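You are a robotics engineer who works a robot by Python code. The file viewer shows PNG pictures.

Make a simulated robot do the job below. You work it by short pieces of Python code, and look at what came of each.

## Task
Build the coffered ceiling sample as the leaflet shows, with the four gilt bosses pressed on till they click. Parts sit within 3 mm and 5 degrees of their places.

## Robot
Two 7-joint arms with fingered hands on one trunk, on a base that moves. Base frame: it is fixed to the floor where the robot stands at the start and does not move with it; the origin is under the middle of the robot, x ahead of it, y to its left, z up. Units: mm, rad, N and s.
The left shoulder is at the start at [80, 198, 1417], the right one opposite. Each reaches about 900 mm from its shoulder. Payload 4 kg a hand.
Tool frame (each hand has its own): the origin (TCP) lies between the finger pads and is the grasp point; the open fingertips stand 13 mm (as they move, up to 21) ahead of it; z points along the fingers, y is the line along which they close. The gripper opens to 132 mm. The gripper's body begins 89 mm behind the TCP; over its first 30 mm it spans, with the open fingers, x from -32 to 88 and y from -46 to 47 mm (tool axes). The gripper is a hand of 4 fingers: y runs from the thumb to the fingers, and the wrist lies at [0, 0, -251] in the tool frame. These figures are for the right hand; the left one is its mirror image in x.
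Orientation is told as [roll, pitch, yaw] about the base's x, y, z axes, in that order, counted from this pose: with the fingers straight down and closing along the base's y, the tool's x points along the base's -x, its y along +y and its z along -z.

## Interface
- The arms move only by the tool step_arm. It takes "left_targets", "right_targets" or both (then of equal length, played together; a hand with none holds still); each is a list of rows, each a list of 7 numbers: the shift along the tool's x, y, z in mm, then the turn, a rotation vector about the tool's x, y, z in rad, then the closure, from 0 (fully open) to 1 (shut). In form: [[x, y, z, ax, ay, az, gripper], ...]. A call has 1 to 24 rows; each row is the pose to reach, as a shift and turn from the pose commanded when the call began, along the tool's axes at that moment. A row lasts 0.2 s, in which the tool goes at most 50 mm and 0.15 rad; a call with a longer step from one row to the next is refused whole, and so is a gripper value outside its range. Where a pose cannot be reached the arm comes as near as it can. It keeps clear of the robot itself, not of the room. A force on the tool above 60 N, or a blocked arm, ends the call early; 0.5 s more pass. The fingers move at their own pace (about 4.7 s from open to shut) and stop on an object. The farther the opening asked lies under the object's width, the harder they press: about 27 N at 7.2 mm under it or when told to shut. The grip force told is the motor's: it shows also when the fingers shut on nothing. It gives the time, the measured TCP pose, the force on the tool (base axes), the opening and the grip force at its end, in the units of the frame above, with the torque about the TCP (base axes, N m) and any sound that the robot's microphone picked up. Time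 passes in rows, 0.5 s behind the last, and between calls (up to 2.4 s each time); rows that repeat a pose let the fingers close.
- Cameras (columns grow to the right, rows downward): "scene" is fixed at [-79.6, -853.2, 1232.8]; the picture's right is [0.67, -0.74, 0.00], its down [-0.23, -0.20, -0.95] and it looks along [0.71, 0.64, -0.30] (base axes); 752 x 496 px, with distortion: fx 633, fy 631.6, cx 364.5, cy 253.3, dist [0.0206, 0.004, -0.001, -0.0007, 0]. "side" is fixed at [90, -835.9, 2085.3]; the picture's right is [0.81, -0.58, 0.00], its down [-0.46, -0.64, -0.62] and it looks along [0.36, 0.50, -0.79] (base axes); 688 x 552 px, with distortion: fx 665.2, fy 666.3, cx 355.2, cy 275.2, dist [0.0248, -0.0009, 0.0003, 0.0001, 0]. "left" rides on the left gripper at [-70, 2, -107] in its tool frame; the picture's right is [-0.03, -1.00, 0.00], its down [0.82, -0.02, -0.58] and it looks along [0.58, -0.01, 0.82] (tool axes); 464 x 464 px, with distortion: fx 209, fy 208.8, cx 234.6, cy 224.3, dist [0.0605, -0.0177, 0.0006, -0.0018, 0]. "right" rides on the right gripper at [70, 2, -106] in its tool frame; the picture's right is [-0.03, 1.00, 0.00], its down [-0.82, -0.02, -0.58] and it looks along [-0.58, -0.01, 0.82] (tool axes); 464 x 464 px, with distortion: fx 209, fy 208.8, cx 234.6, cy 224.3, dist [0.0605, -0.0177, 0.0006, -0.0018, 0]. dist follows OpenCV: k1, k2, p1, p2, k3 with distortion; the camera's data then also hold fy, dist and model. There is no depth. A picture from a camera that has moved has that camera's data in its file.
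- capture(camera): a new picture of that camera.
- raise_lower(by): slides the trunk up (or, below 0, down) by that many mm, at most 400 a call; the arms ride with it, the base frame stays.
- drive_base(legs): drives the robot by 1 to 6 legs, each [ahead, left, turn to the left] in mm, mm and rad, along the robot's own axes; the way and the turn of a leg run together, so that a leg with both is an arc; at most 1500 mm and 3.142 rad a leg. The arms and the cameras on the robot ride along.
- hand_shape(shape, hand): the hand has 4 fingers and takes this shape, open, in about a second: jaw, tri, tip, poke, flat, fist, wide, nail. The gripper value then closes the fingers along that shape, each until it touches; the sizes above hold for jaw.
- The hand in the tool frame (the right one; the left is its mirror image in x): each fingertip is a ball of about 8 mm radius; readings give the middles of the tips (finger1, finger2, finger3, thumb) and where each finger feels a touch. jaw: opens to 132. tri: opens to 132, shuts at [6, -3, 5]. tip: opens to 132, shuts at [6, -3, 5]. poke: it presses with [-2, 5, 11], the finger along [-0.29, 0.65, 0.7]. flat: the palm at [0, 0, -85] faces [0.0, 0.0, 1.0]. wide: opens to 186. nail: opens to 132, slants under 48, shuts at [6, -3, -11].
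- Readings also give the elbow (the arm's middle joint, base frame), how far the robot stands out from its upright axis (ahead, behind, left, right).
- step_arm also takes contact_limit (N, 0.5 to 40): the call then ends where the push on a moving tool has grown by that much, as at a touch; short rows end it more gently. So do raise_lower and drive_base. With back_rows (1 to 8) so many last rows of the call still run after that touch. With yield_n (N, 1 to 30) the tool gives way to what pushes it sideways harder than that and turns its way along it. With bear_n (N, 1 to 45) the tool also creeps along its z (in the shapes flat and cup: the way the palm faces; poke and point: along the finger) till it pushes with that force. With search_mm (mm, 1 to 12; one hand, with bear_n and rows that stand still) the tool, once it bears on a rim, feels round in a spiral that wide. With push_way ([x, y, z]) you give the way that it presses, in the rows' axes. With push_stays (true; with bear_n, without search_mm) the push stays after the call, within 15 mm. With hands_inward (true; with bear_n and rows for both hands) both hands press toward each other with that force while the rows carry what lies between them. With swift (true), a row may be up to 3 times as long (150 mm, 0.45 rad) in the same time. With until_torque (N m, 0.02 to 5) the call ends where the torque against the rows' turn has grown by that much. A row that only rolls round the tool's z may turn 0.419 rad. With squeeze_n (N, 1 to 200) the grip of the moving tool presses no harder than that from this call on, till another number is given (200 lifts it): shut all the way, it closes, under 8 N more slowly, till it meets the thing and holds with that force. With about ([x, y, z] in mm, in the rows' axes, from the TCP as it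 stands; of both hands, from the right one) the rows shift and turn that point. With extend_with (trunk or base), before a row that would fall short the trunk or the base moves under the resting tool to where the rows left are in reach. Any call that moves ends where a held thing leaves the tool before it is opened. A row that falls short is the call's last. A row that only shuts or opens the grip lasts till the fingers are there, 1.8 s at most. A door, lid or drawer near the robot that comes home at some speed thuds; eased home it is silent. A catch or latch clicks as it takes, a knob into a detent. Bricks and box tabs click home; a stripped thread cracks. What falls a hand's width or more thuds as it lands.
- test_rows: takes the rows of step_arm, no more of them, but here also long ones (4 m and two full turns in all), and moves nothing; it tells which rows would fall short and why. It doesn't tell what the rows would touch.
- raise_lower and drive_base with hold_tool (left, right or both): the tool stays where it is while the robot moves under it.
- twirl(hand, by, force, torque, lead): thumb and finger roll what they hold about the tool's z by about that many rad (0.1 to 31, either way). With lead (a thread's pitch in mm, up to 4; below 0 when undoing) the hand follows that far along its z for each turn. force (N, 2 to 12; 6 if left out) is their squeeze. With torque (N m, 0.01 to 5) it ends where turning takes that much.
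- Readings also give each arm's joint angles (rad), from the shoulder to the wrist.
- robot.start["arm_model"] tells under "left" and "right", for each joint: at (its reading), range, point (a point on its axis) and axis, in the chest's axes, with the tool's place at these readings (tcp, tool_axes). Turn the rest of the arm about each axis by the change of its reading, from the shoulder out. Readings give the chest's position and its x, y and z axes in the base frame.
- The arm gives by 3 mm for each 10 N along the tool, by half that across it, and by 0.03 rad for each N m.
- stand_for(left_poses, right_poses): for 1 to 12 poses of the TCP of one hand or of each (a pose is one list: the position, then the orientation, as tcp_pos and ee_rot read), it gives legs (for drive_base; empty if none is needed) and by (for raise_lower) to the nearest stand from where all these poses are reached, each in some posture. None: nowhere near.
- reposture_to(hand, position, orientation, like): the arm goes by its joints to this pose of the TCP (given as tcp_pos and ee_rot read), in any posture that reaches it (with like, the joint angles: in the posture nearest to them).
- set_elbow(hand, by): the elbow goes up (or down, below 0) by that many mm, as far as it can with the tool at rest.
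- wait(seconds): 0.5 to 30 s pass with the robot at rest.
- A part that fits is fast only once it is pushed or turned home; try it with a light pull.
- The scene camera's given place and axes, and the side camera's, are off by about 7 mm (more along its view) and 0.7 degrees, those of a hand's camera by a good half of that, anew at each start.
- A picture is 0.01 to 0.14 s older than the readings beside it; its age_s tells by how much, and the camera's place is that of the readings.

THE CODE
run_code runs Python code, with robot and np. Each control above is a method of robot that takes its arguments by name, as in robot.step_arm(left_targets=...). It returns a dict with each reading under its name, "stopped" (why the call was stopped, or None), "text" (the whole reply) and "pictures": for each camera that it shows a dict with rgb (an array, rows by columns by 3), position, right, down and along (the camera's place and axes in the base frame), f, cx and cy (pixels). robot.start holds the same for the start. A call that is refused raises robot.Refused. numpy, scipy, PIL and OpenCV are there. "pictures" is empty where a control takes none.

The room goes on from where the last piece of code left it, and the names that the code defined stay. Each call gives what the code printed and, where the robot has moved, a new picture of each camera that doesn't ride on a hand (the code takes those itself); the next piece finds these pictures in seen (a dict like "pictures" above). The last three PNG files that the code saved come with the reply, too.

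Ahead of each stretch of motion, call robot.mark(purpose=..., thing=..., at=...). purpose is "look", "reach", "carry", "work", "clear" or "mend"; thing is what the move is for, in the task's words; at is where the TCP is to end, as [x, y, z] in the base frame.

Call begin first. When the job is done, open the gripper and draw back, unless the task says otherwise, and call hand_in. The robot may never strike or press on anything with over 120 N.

Request:
begin()

```text
The code runs in /workdir/runs/start0.
time_s: 0.0
left_tcp_pos: [386.9, 32.5, 1013.6]
left_ee_rot: [0.0, 0.002, -0.001]
left_wrist_force: [0.6, 0.2, -0.8]
left_wrist_torque: [0.01, 0.02, -0.01]
left_gripper_width: 132.2
left_gripper_force: 0.1
left_shape: jaw
left_fingertips: [[-18.0, 74.1, 4.3], [17.7, 73.7, 5.1], [17.8, -73.9, 4.8], [-18.2, -73.5, 5.3]]
left_joint angles: [-0.494, -0.431, 1.093, 1.396, 1.857, 2.848, -2.36]
left_elbow: [135.0, 168.3, 1154.8]
right_tcp_pos: [372.6, -268.6, 1013.3]
right_ee_rot: [-0.001, 0.001, 0.001]
right_wrist_force: [-0.6, 0.3, 0.1]
right_wrist_torque: [-0.01, 0.0, 0.01]
right_gripper_width: 131.8
right_gripper_force: 0.1
right_shape: jaw
right_fingertips: [[17.7, 74.8, 5.0], [-17.8, 73.8, 4.9], [-18.1, -74.7, 4.9], [18.3, -74.0, 4.7]]
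right_joint angles: [0.239, -0.731, 1.293, 1.445, 2.009, 2.681, 0.199]
right_elbow: [89.2, -198.8, 1165.5]
trunk travel left (down, up): [-827.0, 13.0]
robot x, y, heading: [-3.7, 1.8, -0.0]
stands out: [482.0, 275.0, 308.0, 352.0]
chest position: [1.1, -1.1, 1417.6]
chest axes: [[1.0, 0.0, -0.0012], [0.0, 1.0, 0.0004], [0.0012, -0.0004, 1.0]]
at 0 s; pictures: scene, side
```

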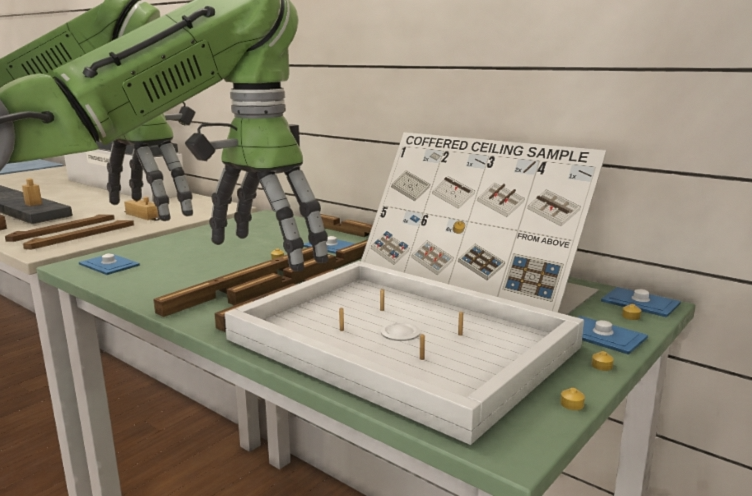

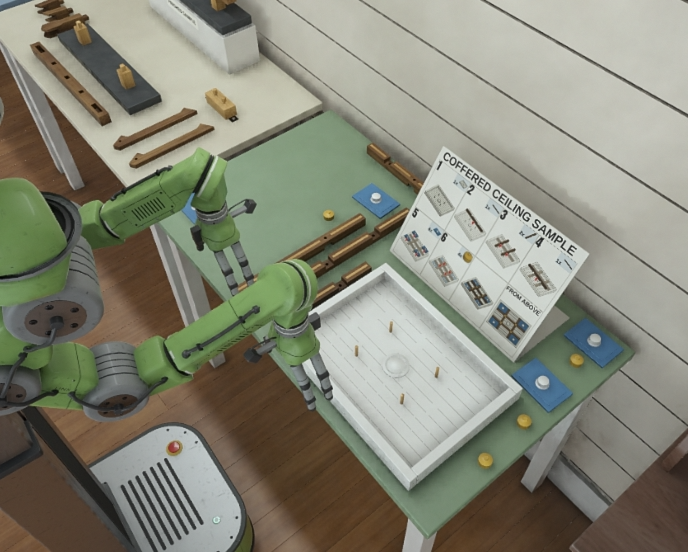

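```python
import numpy as np, cv2, os
from PIL import Image
print(robot.start.keys())
P={}
for c in ['scene','side','left','right']:
    r=robot.capture(camera=c)
    P[c]=r['pictures'][c]
    print(c,{k:v for k,v in P[c].items() if k!='rgb'})
    Image.fromarray(P[c]['rgb']).save(f'{c}0.png')
def crop(p,x0,y0,x1,y1,s,name):
    im=p['rgb'] if isinstance(p,dict) else p
    c=cv2.resize(im[y0:y1,x0:x1],None,fx=s,fy=s,interpolation=cv2.INTER_CUBIC)
    Image.fromarray(c).save(name)
crop(P['scene'],350,120,620,320,5,'a.png')
crop(P['left'],0,0,464,464,2,'b.png')
crop(P['right'],0,0,464,464,2,'c.png')
print(robot.start['arm_model'])
```

```text
dict_keys(['stopped', 'text', 'time_s', 'left_tcp_pos', 'left_ee_rot', 'left_wrist_force', 'left_wrist_torque', 'left_gripper_width', 'left_gripper_force', 'left_shape', 'left_fingertips', 'left_joint angles', 'left_elbow', 'right_tcp_pos', 'right_ee_rot', 'right_wrist_force', 'right_wrist_torque', 'right_gripper_width', 'right_gripper_force', 'right_shape', 'right_fingertips', 'right_joint angles', 'right_elbow', 'trunk travel left (down, up)', 'robot x, y, heading', 'stands out', 'chest position', 'chest axes', 'pictures', 'arm_model'])
scene {'position': array([ -79.6, -853.2, 1232.8]), 'right': array([ 0.6698, -0.7425,  0.    ]), 'down': array([-0.2254, -0.2033, -0.9528]), 'along': array([ 0.7075,  0.6382, -0.3035]), 'f': 633.0, 'cx': 364.5, 'cy': 253.3, 'fy': 631.6, 'dist': array([ 0.0206,  0.004 , -0.001 , -0.0007,  0.    ]), 'model': 'radial', 'age_s': 0.018}
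side {'position': array([  90. , -835.9, 2085.3]), 'right': array([ 0.8117, -0.5841,  0.    ]), 'down': array([-0.4589, -0.6376, -0.6188]), 'along': array([ 0.3615,  0.5022, -0.7856]), 'f': 665.2, 'cx': 355.2, 'cy': 275.2, 'fy': 666.3, 'dist': array([ 0.0248, -0.0009,  0.0003,  0.0001,  0.    ]), 'model': 'radial', 'age_s': 0.041}
left {'position': array([ 456.8,   33.1, 1119.4]), 'right': array([ 2.480e-02, -9.997e-01,  3.000e-04]), 'down': array([-0.8158, -0.02  ,  0.5779]), 'along': array([-0.5777, -0.0146, -0.8161]), 'f': 209.0, 'cx': 234.6, 'cy': 224.3, 'fy': 208.8, 'dist': array([ 0.0605, -0.0177,  0.0006, -0.0018,  0.    ]), 'model': 'radial', 'age_s': 0.026}
right {'position': array([ 303. , -266.9, 1120.2]), 'right': array([2.500e-02, 9.997e-01, 1.000e-04]), 'down': array([ 0.817 , -0.0206,  0.5761]), 'along': array([ 0.576 , -0.0143, -0.8173]), 'f': 209.0, 'cx': 234.6, 'cy': 224.3, 'fy': 208.8, 'dist': array([ 0.0605, -0.0177,  0.0006, -0.0018,  0.    ]), 'model': 'radial', 'age_s': 0.036}
{'left': {'at': [-0.49428, -0.43127, 1.0931, 1.39626, 1.85755, 2.84873, -2.36056], 'range': [[-1.8675, 1.8675], [-1.15192, 2.16421], [-0.45379, 1.65806], [0.03491, 2.56563], [-2.86234, 2.86234], [-2.86234, 2.86234], [-3.00197, 3.00197]], 'point': [[78.2, 198.2, 100.2], [78.3, 198.2, 0.1], [16.7, 231.4, -152.5], [132.7, 168.9, -262.7], [223.5, 120.0, -248.7], [384.8, 33.1, -151.3], [384.9, 33.0, -221.4]], 'axis': [[-0.0012, 0.0004, 1.0], [-0.4743, -0.8804, -0.0002], [-0.4743, -0.8804, -0.0002], [-0.4743, -0.8804, -0.0002], [-0.7774, 0.4189, -0.4692], [-0.6158, 0.6099, 0.4988], [-0.0015, 0.0007, 1.0]], 'slides': [False, False, False, False, False, False, False], 'tcp': [385.2, 32.9, -402.7], 'tool_axes': [[-1.0, -0.0001, -0.0015], [-0.0001, 1.0, -0.0007], [0.0015, -0.0007, -1.0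]]}, 'right': {'at': [0.23894, -0.73112, 1.29294, 1.44426, 2.0087, 2.68135, 0.19897], 'range': [[-1.8675, 1.8675], [-1.15192, 2.16421], [-0.45379, 1.65806], [0.03491, 2.56563], [-2.86234, 2.86234], [-2.86234, 2.86234], [-3.00197, 3.00197]], 'point': [[78.2, -196.8, 100.4], [78.3, -196.9, 0.3], [-30.5, -170.4, -124.8], [86.2, -198.9, -247.6], [187.0, -223.4, -239.0], [369.7, -267.9, -151.3], [369.7, -267.9, -221.3]], 'axis': [[0.0012, -0.0004, -1.0], [-0.2367, -0.9716, 0.0002], [-0.2367, -0.9716, 0.0002], [-0.2367, -0.9716, 0.0002], [0.8805, -0.2144, 0.4228], [0.8495, 0.1709, -0.4992], [0.0012, -0.0005, -1.0]], 'slides': [False, False, False, False, False, False, False], 'tcp': [370.0, -268.0, -402.6], 'tool_axes': [[-1.0, 0.0, -0.0012], [0.0, 1.0, -0.0005], [0.0012, -0.0005, -1.0]]}}
at 0 s; pictures: a.png, b.png, c.png
```

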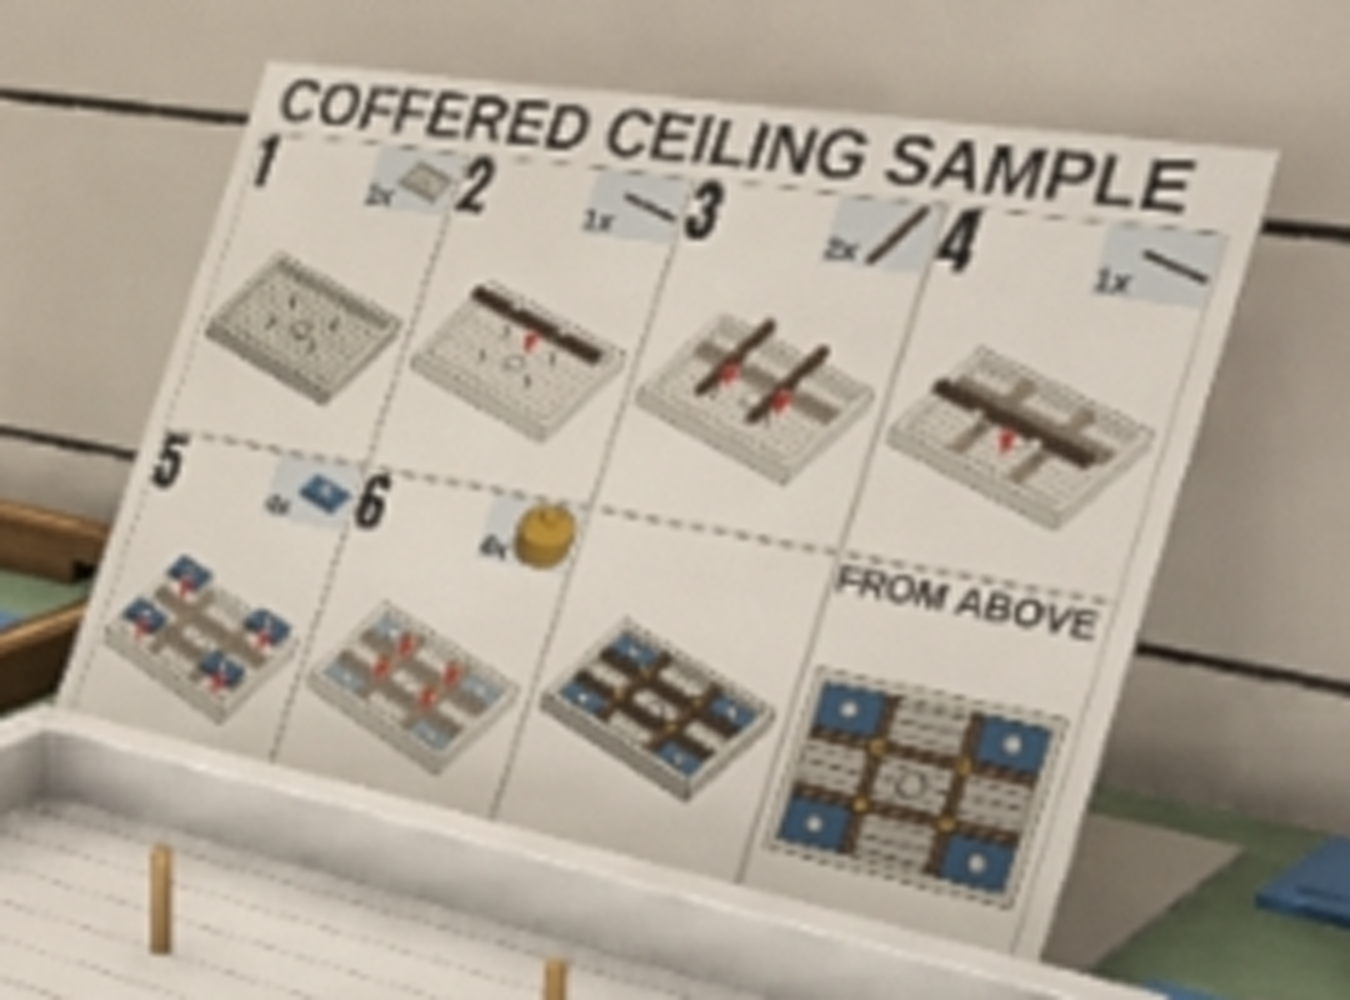

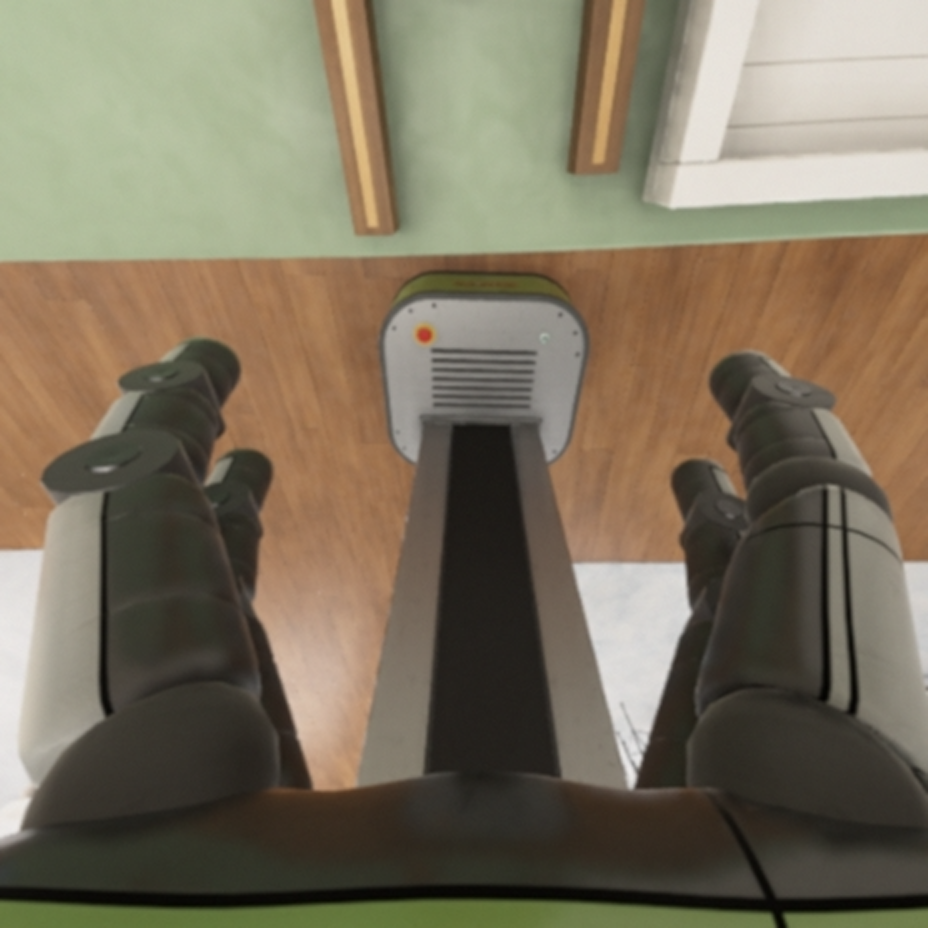

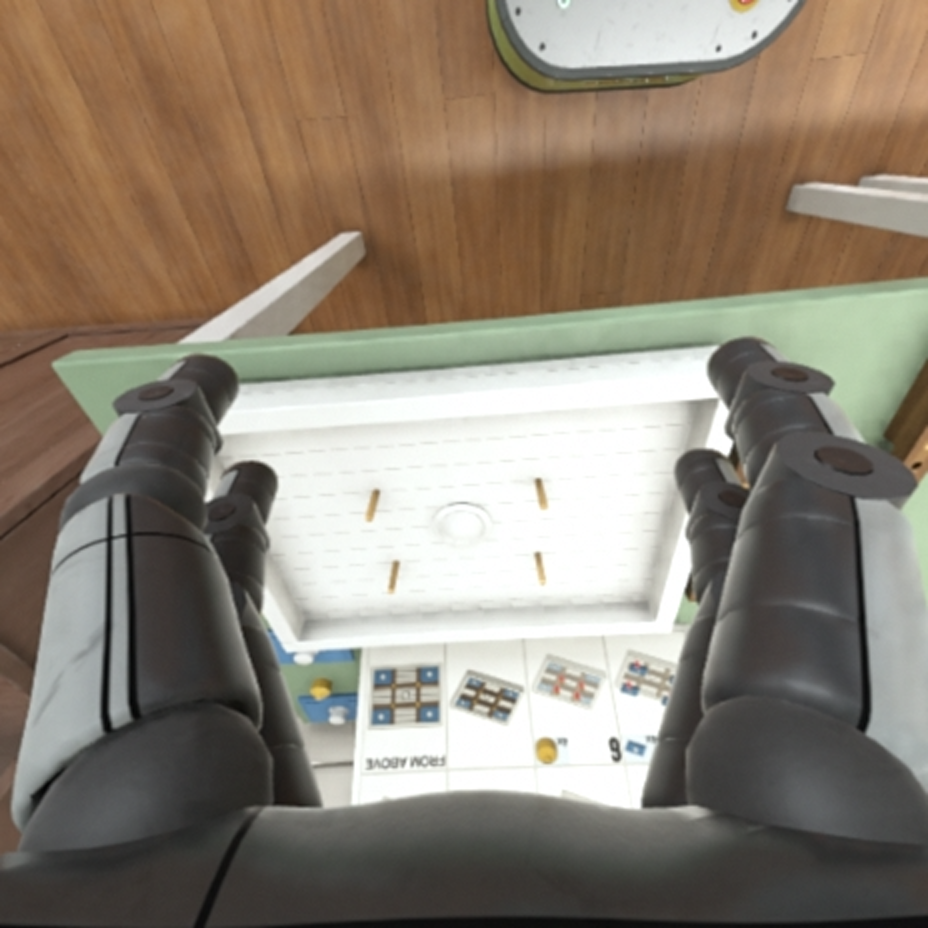

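```python
def avg(c,n=8):
    ims=[]
    for i in range(n):
        p=robot.capture(camera=c)['pictures'][c]
        ims.append(p['rgb'].astype(float))
    p=dict(p); p['rgb']=np.clip(np.mean(ims,0)+0.5,0,255).astype(np.uint8)
    print(c,'noise',np.std(ims,0).mean())
    return p
S0=avg('scene');D0=avg('side');L0=avg('left',4);R0=avg('right',4)
crop(S0,140,200,400,350,6,'a.png')
crop(D0,220,130,450,330,6,'b.png')
crop(D0,380,135,600,370,6,'c.png')
```

```text
scene noise 0.6910495379374262
side noise 0.6903799878385536
left noise 5.007656591902094
right noise 7.724768065270792
at 0 s; pictures: a.png, b.png, c.png
```

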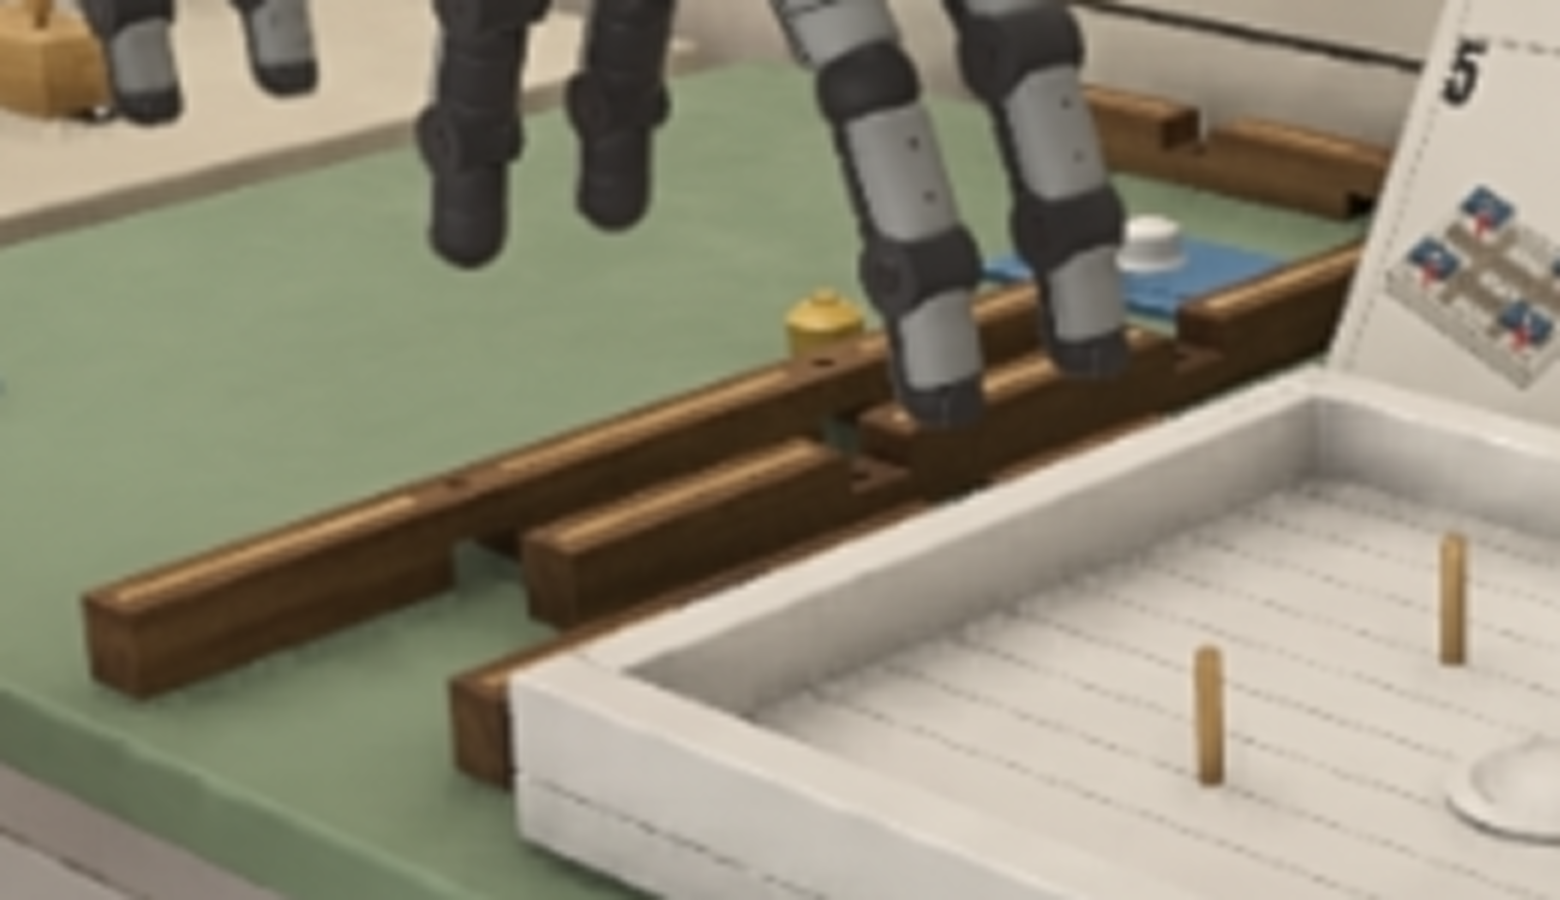

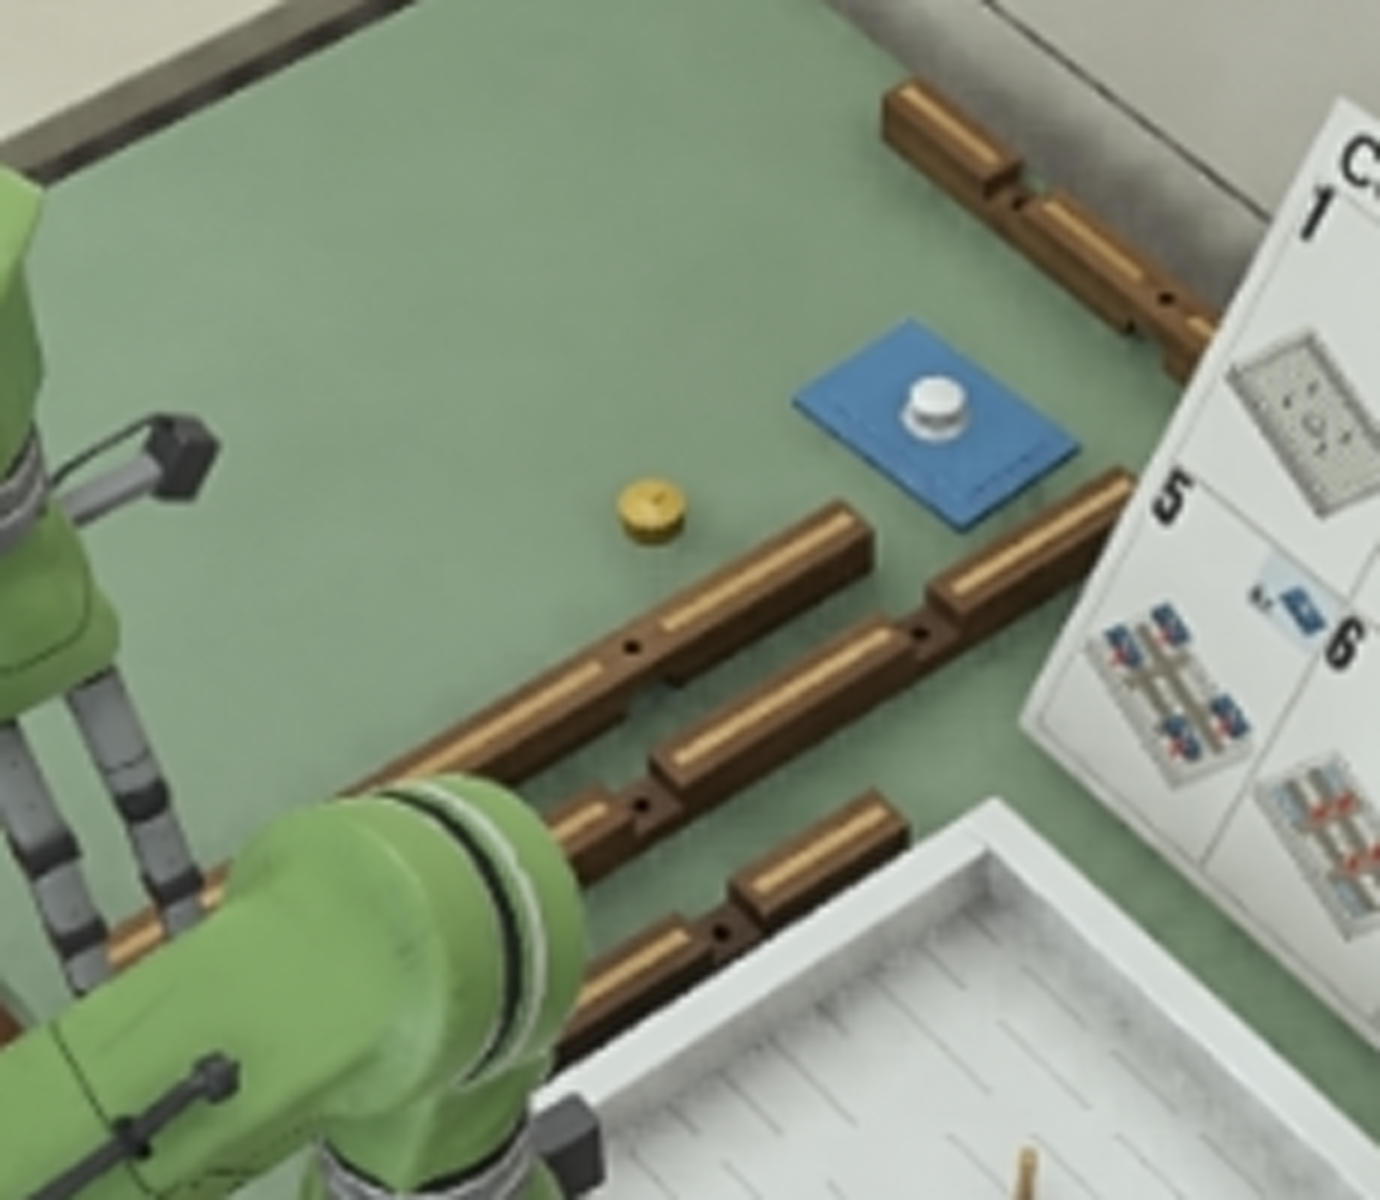

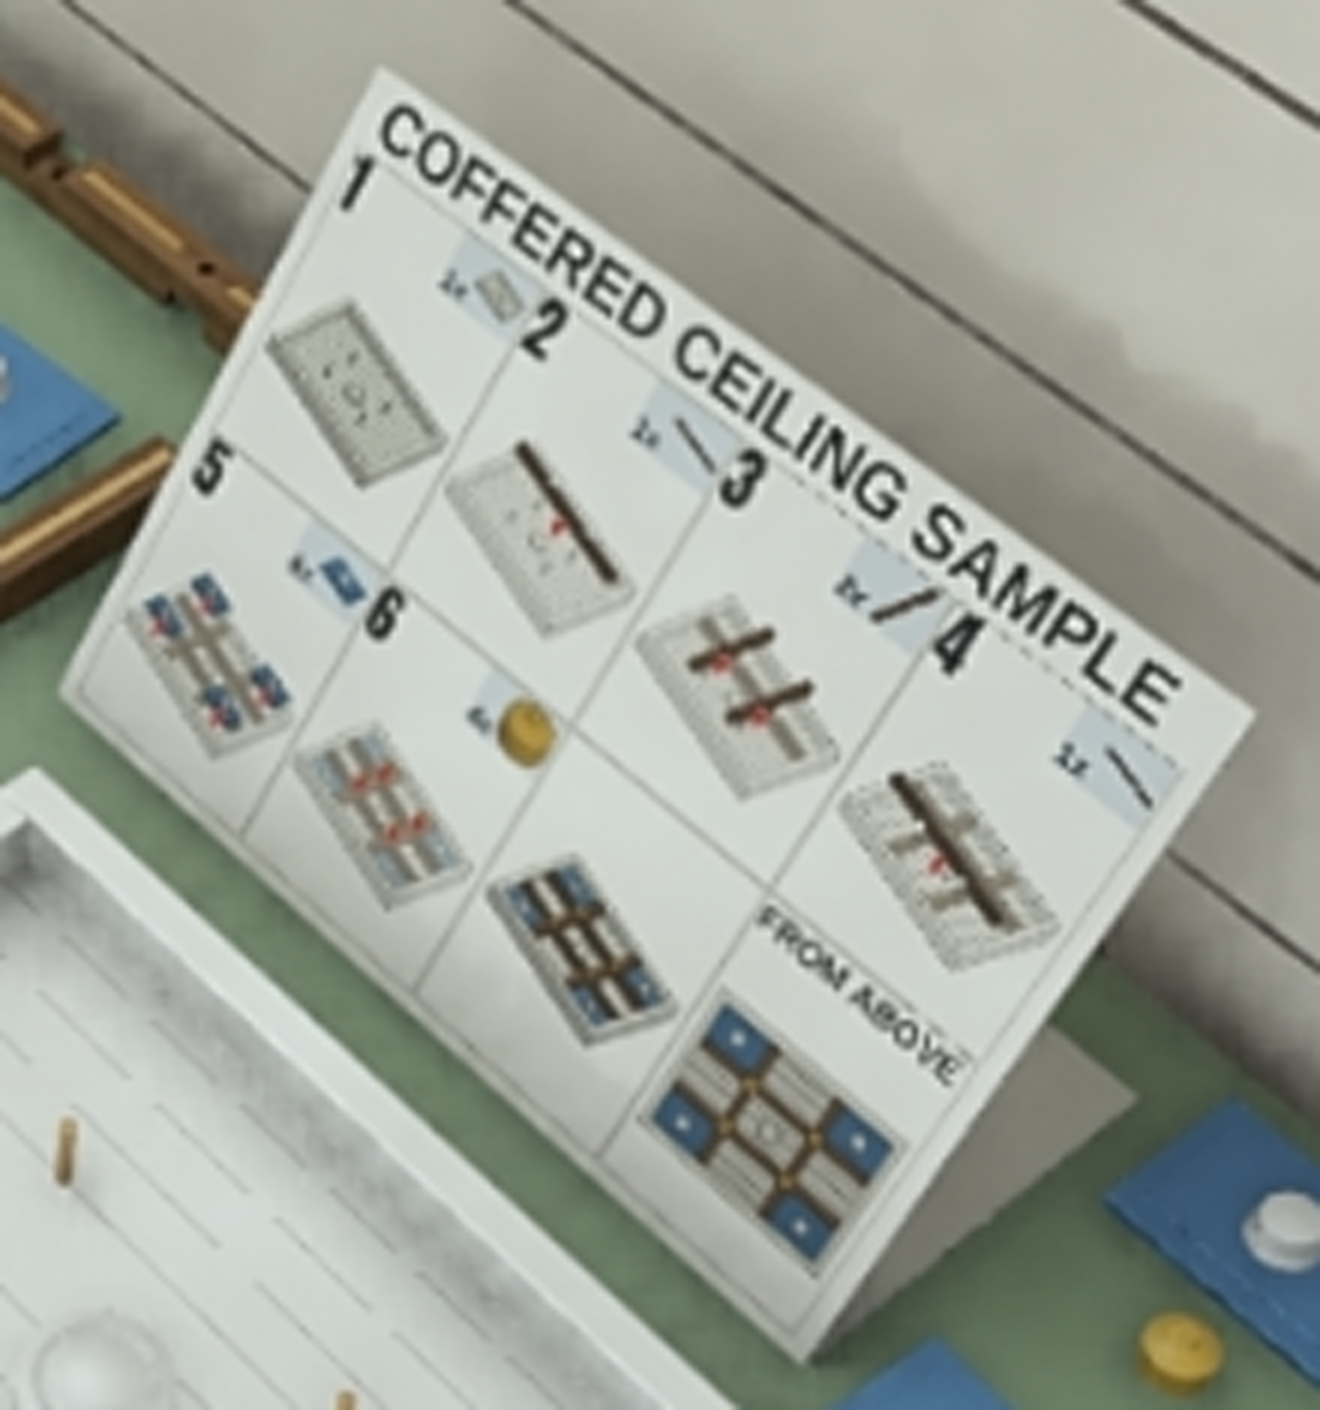

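```python
def K(p): return np.array([[p['f'],0,p['cx']],[0,p['fy'],p['cy']],[0,0,1.]])
def Rc(p): return np.array([p['right'],p['down'],p['along']],float)
def proj(p,X):
    X=np.atleast_2d(np.array(X,float))
    c=(X-p['position'])@Rc(p).T
    x=c[:,0]/c[:,2];y=c[:,1]/c[:,2]
    k1,k2,p1,p2,k3=p['dist'];r2=x*x+y*y
    f=1+k1*r2+k2*r2*r2+k3*r2**3
    xd=x*f+2*p1*x*y+p2*(r2+2*x*x); yd=y*f+p1*(r2+2*y*y)+2*p2*x*y
    return np.stack([p['f']*xd+p['cx'],p['fy']*yd+p['cy']],1)
def ray(p,uv):
    n=cv2.undistortPointsIter(np.array([[uv]],float),K(p),np.array(p['dist']),None,None,(cv2.TERM_CRITERIA_COUNT|cv2.TERM_CRITERIA_EPS,50,1e-9))[0,0]
    d=np.array([n[0],n[1],1])@Rc(p); return d/np.linalg.norm(d)
def onz(p,uv,z):
    d=ray(p,uv);return p['position']+d*(z-p['position'][2])/d[2]
def tri(obs):
    A=np.zeros((3,3));b=np.zeros(3)
    for p,uv in obs:
        d=ray(p,uv);M=np.eye(3)-np.outer(d,d);A+=M;b+=M@p['position']
    X=np.linalg.solve(A,b)
    return X,[np.round(proj(p,X)[0]-uv,1) for p,uv in obs]
def gcrop(p,x0,y0,x1,y1,s,name,step=10,pts=None,gamma=1.0,lines=None):
    im=p['rgb'] if isinstance(p,dict) else p
    c=cv2.resize(im[y0:y1,x0:x1],None,fx=s,fy=s,interpolation=cv2.INTER_CUBIC)
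    if gamma!=1: c=(255*(c/255.)**gamma).astype(np.uint8)
    c=np.ascontiguousarray(c)
    T=lambda u,v:(int(round((u-x0+0.5)*s-0.5)),int(round((v-y0+0.5)*s-0.5)))
    for u in range((x0//step+1)*step,x1,step):
        X=T(u,0)[0];cv2.line(c,(X,0),(X,8),(255,0,0),1);cv2.putText(c,str(u),(X-12,20),0,0.4,(255,0,0),1)
        for v in range((y0//step+1)*step,y1,step):
            cv2.circle(c,T(u,v),1,(255,0,0),-1)
    for v in range((y0//step+1)*step,y1,step):
        Y=T(0,v)[1];cv2.line(c,(0,Y),(8,Y),(255,0,0),1);cv2.putText(c,str(v),(10,Y+4),0,0.4,(255,0,0),1)
    if pts is not None:
        for u,v in pts: cv2.drawMarker(c,T(u,v),(0,255,255),cv2.MARKER_CROSS,12,1)
    if lines is not None:
        for L in lines:
            for a,b in zip(L[:-1],L[1:]): cv2.line(c,T(*a),T(*b),(0,255,255),1,cv2.LINE_AA)
    if name: Image.fromarray(c).save(name)
    return c
np.set_printoptions(precision=2,suppress=True,linewidth=160)
gcrop(S0,215,250,595,450,4,'a.png',20)
gcrop(D0,300,255,540,495,6,'b.png',20)
gcrop(R0,100,160,380,340,5,'c.png',20,gamma=2.0)
```

```text
at 0 s; pictures: a.png, b.png, c.png
```

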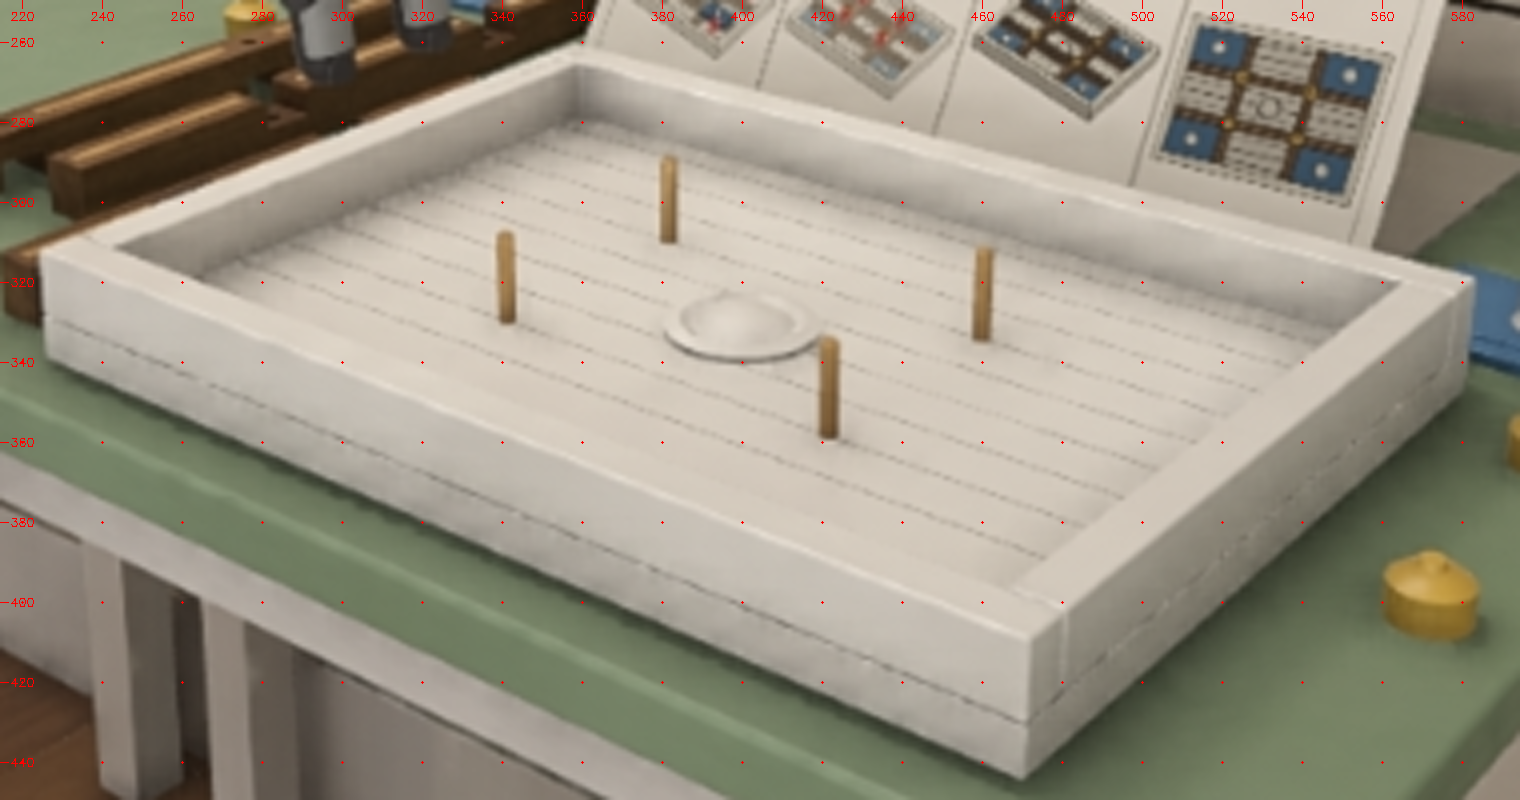

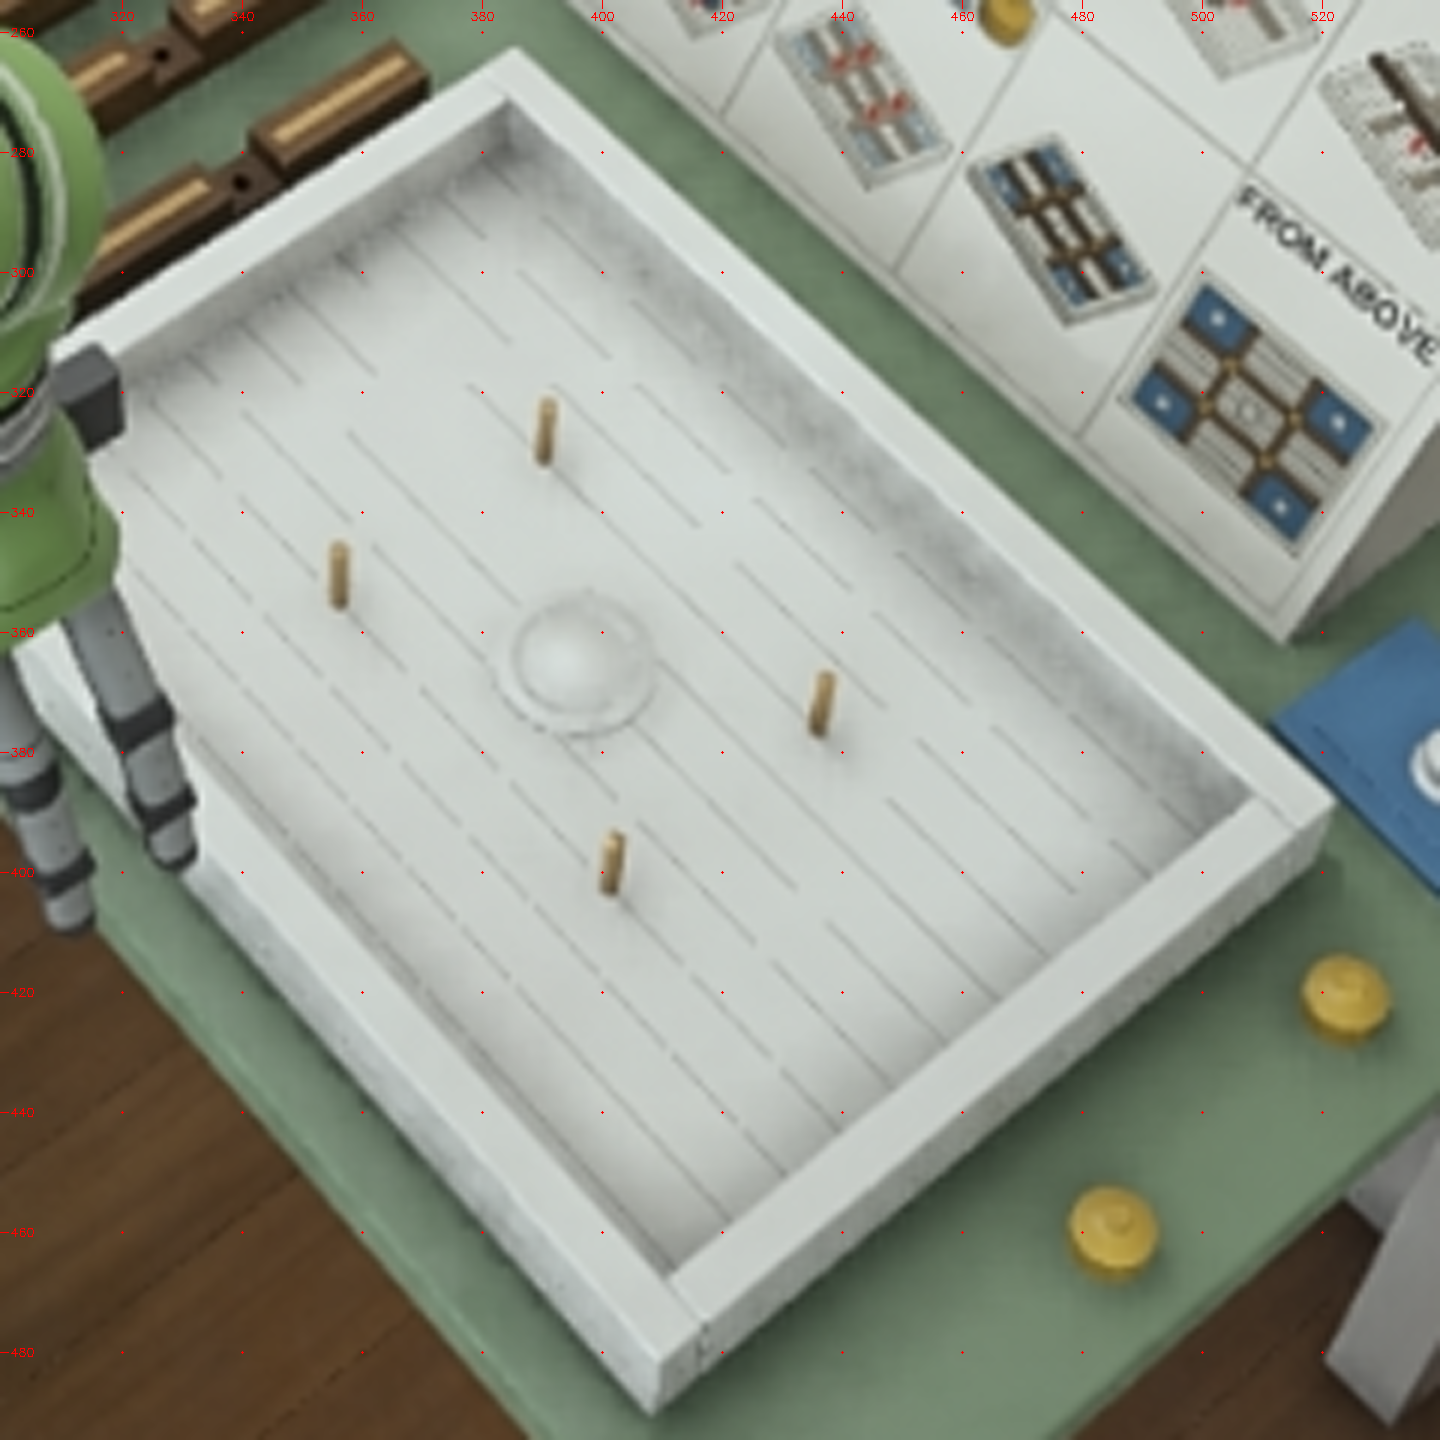

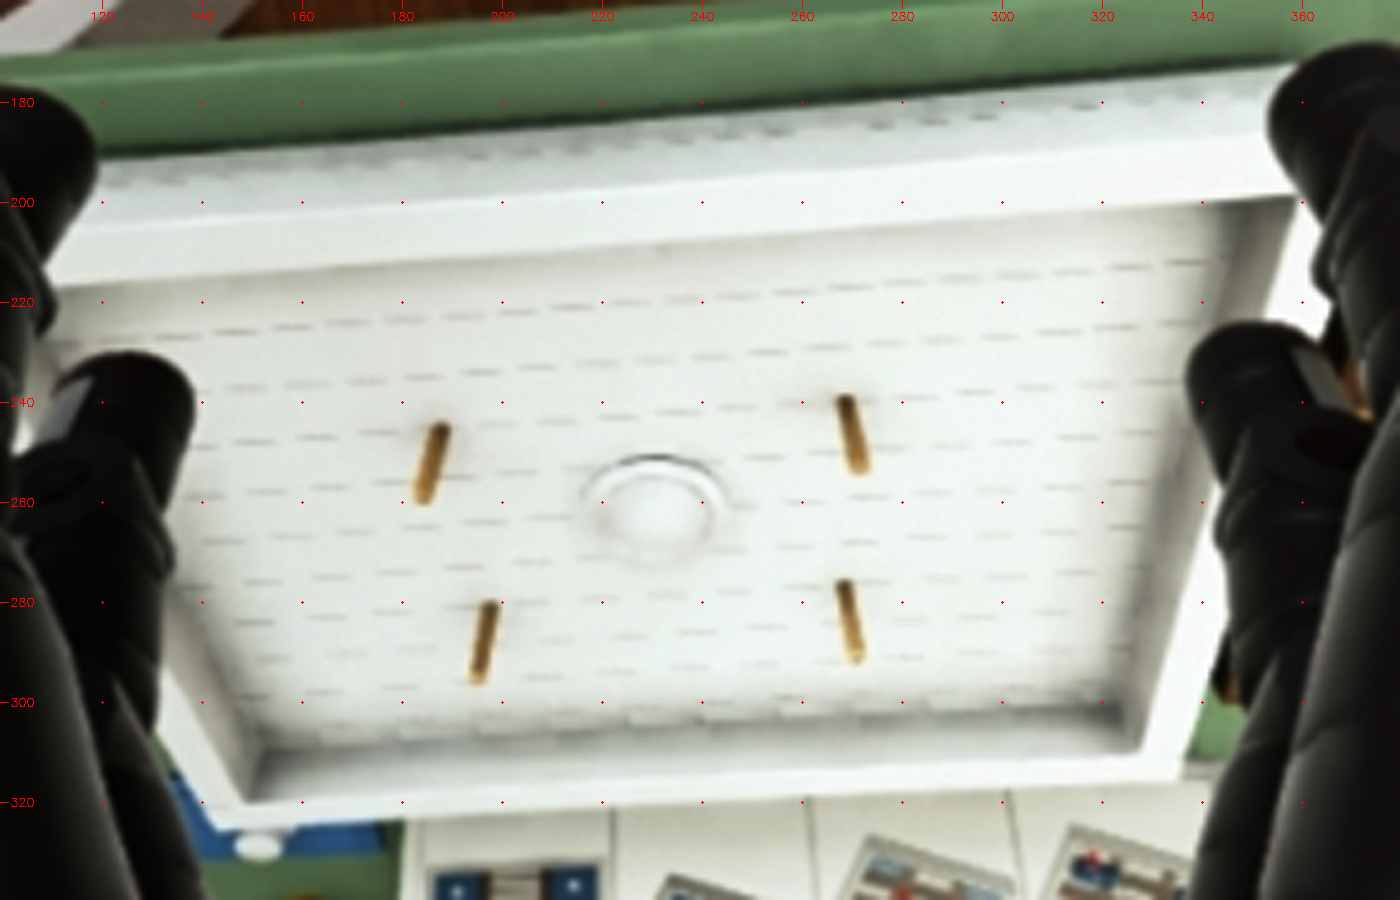

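```python
def cc(x0,y0,s): return lambda X,Y:np.array([x0+(X+.5)/s-.5,y0+(Y+.5)/s-.5])
s_=cc(215,250,4);d_=cc(300,255,6);r_=cc(100,160,5);l_=cc(0,0,2)
OBS={
'pNLt':[(S0,s_(505,233)),(D0,d_(339,547)),(R0,r_(861,467))],
'pNLb':[(S0,s_(508,320)),(D0,d_(340,603)),(R0,r_(845,401))],
'pFLt':[(S0,s_(668,157)),(D0,d_(548,403)),(R0,r_(857,656))],
'pFLb':[(S0,s_(669,240)),(D0,d_(544,459)),(R0,r_(843,585))],
'pFRt':[(S0,s_(985,249)),(D0,d_(827,677)),(R0,r_(478,679))],
'pFRb':[(S0,s_(982,338)),(D0,d_(818,732)),(R0,r_(490,606))],
'pNRt':[(S0,s_(829,339)),(D0,d_(616,838)),(R0,r_(423,497))],
'pNRb':[(S0,s_(829,435)),(D0,d_(610,889)),(R0,r_(441,429))],
'oFL':[(S0,s_(580,46)),(D0,d_(516,46)),(R0,r_(1180,777))],
'oFR':[(S0,s_(1474,279)),(D0,d_(1336,801)),(R0,r_(218,829))],
'iFL':[(S0,s_(577,63)),(D0,d_(508,98)),(R0,r_(1141,750))],
'iFR':[(S0,s_(1402,284)),(D0,d_(1256,794)),(R0,r_(245,802))],
'iNL':[(S0,s_(114,247)),(R0,r_(1296,196)),(L0,l_(720,160))],
'iNR':[(S0,s_(1007,583)),(D0,d_(667,1281))],
'oNRb':[(S0,s_(1024,780)),(D0,d_(652,1416))],
'oNL':[(S0,s_(41,251)),(L0,l_(672,208))],
'oNLb':[(S0,s_(46,356)),(L0,l_(643,200))],
}
for k,o in OBS.items(): print(k,*tri(o))
gcrop(S0,540,270,710,430,8,'a.png',10)
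gcrop(D0,460,305,640,485,8,'b.png',10)
gcrop(L0,140,0,464,140,4,'c.png',20)
```

```text
pNLt [ 552.04 -214.74  857.55] [array([-9.7,  1.1]), array([ 4.7, -0.5]), array([-3. ,  1.2])]
pNLb [ 551.89 -215.81  821.64] [array([-9.7,  1. ]), array([ 4.7, -0.8]), array([-3. ,  0.9])]
pFLt [ 651.75 -209.9   858.57] [array([-9.7,  1.4]), array([ 4.9, -0.6]), array([-3. ,  1.1])]
pFLb [ 651.63 -210.69  822.39] [array([-9.7,  1.1]), array([ 4.9, -0.6]), array([-2.9,  0.8])]
pFRt [ 661.46 -359.94  857.31] [array([-9.9,  1.4]), array([ 5.5, -0.4]), array([-2.7,  0.4])]
pFRb [ 661.04 -360.8   820.99] [array([-9.9,  1.4]), array([ 5.4, -0.6]), array([-2.6,  0.3])]
pNRt [ 561.1  -365.17  856.68] [array([-9.3,  1.4]), array([ 5.1, -0.4]), array([-2.5,  0.4])]
pNRb [ 561.19 -365.76  820.18] [array([-9.5,  1.1]), array([ 5.2, -0.4]), array([-2.3,  0.2])]
oFL [752.14 -61.6  849.09] [array([-11.2,   1.2]), array([ 5.1, -0.6]), array([-4.5,  1.5])]
oFR [ 777.98 -498.33  848.02] [array([-11.1,   1.2]), array([ 6.2, -0.1]), array([-2.9,  0. ])]
iFL [731.93 -81.25 849.59] [array([-10.2,   1.4]), array([ 4.7, -0.4]), array([-3.6,  1.8])]
iFR [ 757.12 -480.25  847.76] [array([-10.8,   1. ]), array([6.1, 0. ]), array([-2.7,  0. ])]
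iNL [457.84 -98.96 849.85] [array([-8.3,  0.4]), array([-5.9,  3. ]), array([ 3.6, -5.8])]
iNR [ 471.83 -501.17  857.35] [array([-8.1, -1.7]), array([4.5, 2.3])]
oNRb [ 454.32 -520.6   809.81] [array([-8.5, -2. ]), array([4.6, 2.4])]
oNL [438.88 -84.89 848.55] [array([-5.7,  1.3]), array([ 6.8, -7.8])]
oNLb [438.8  -83.52 803.94] [array([-5.5,  1.2]), array([ 5.5, -6.8])]
at 0 s; pictures: a.png, b.png, c.png
```

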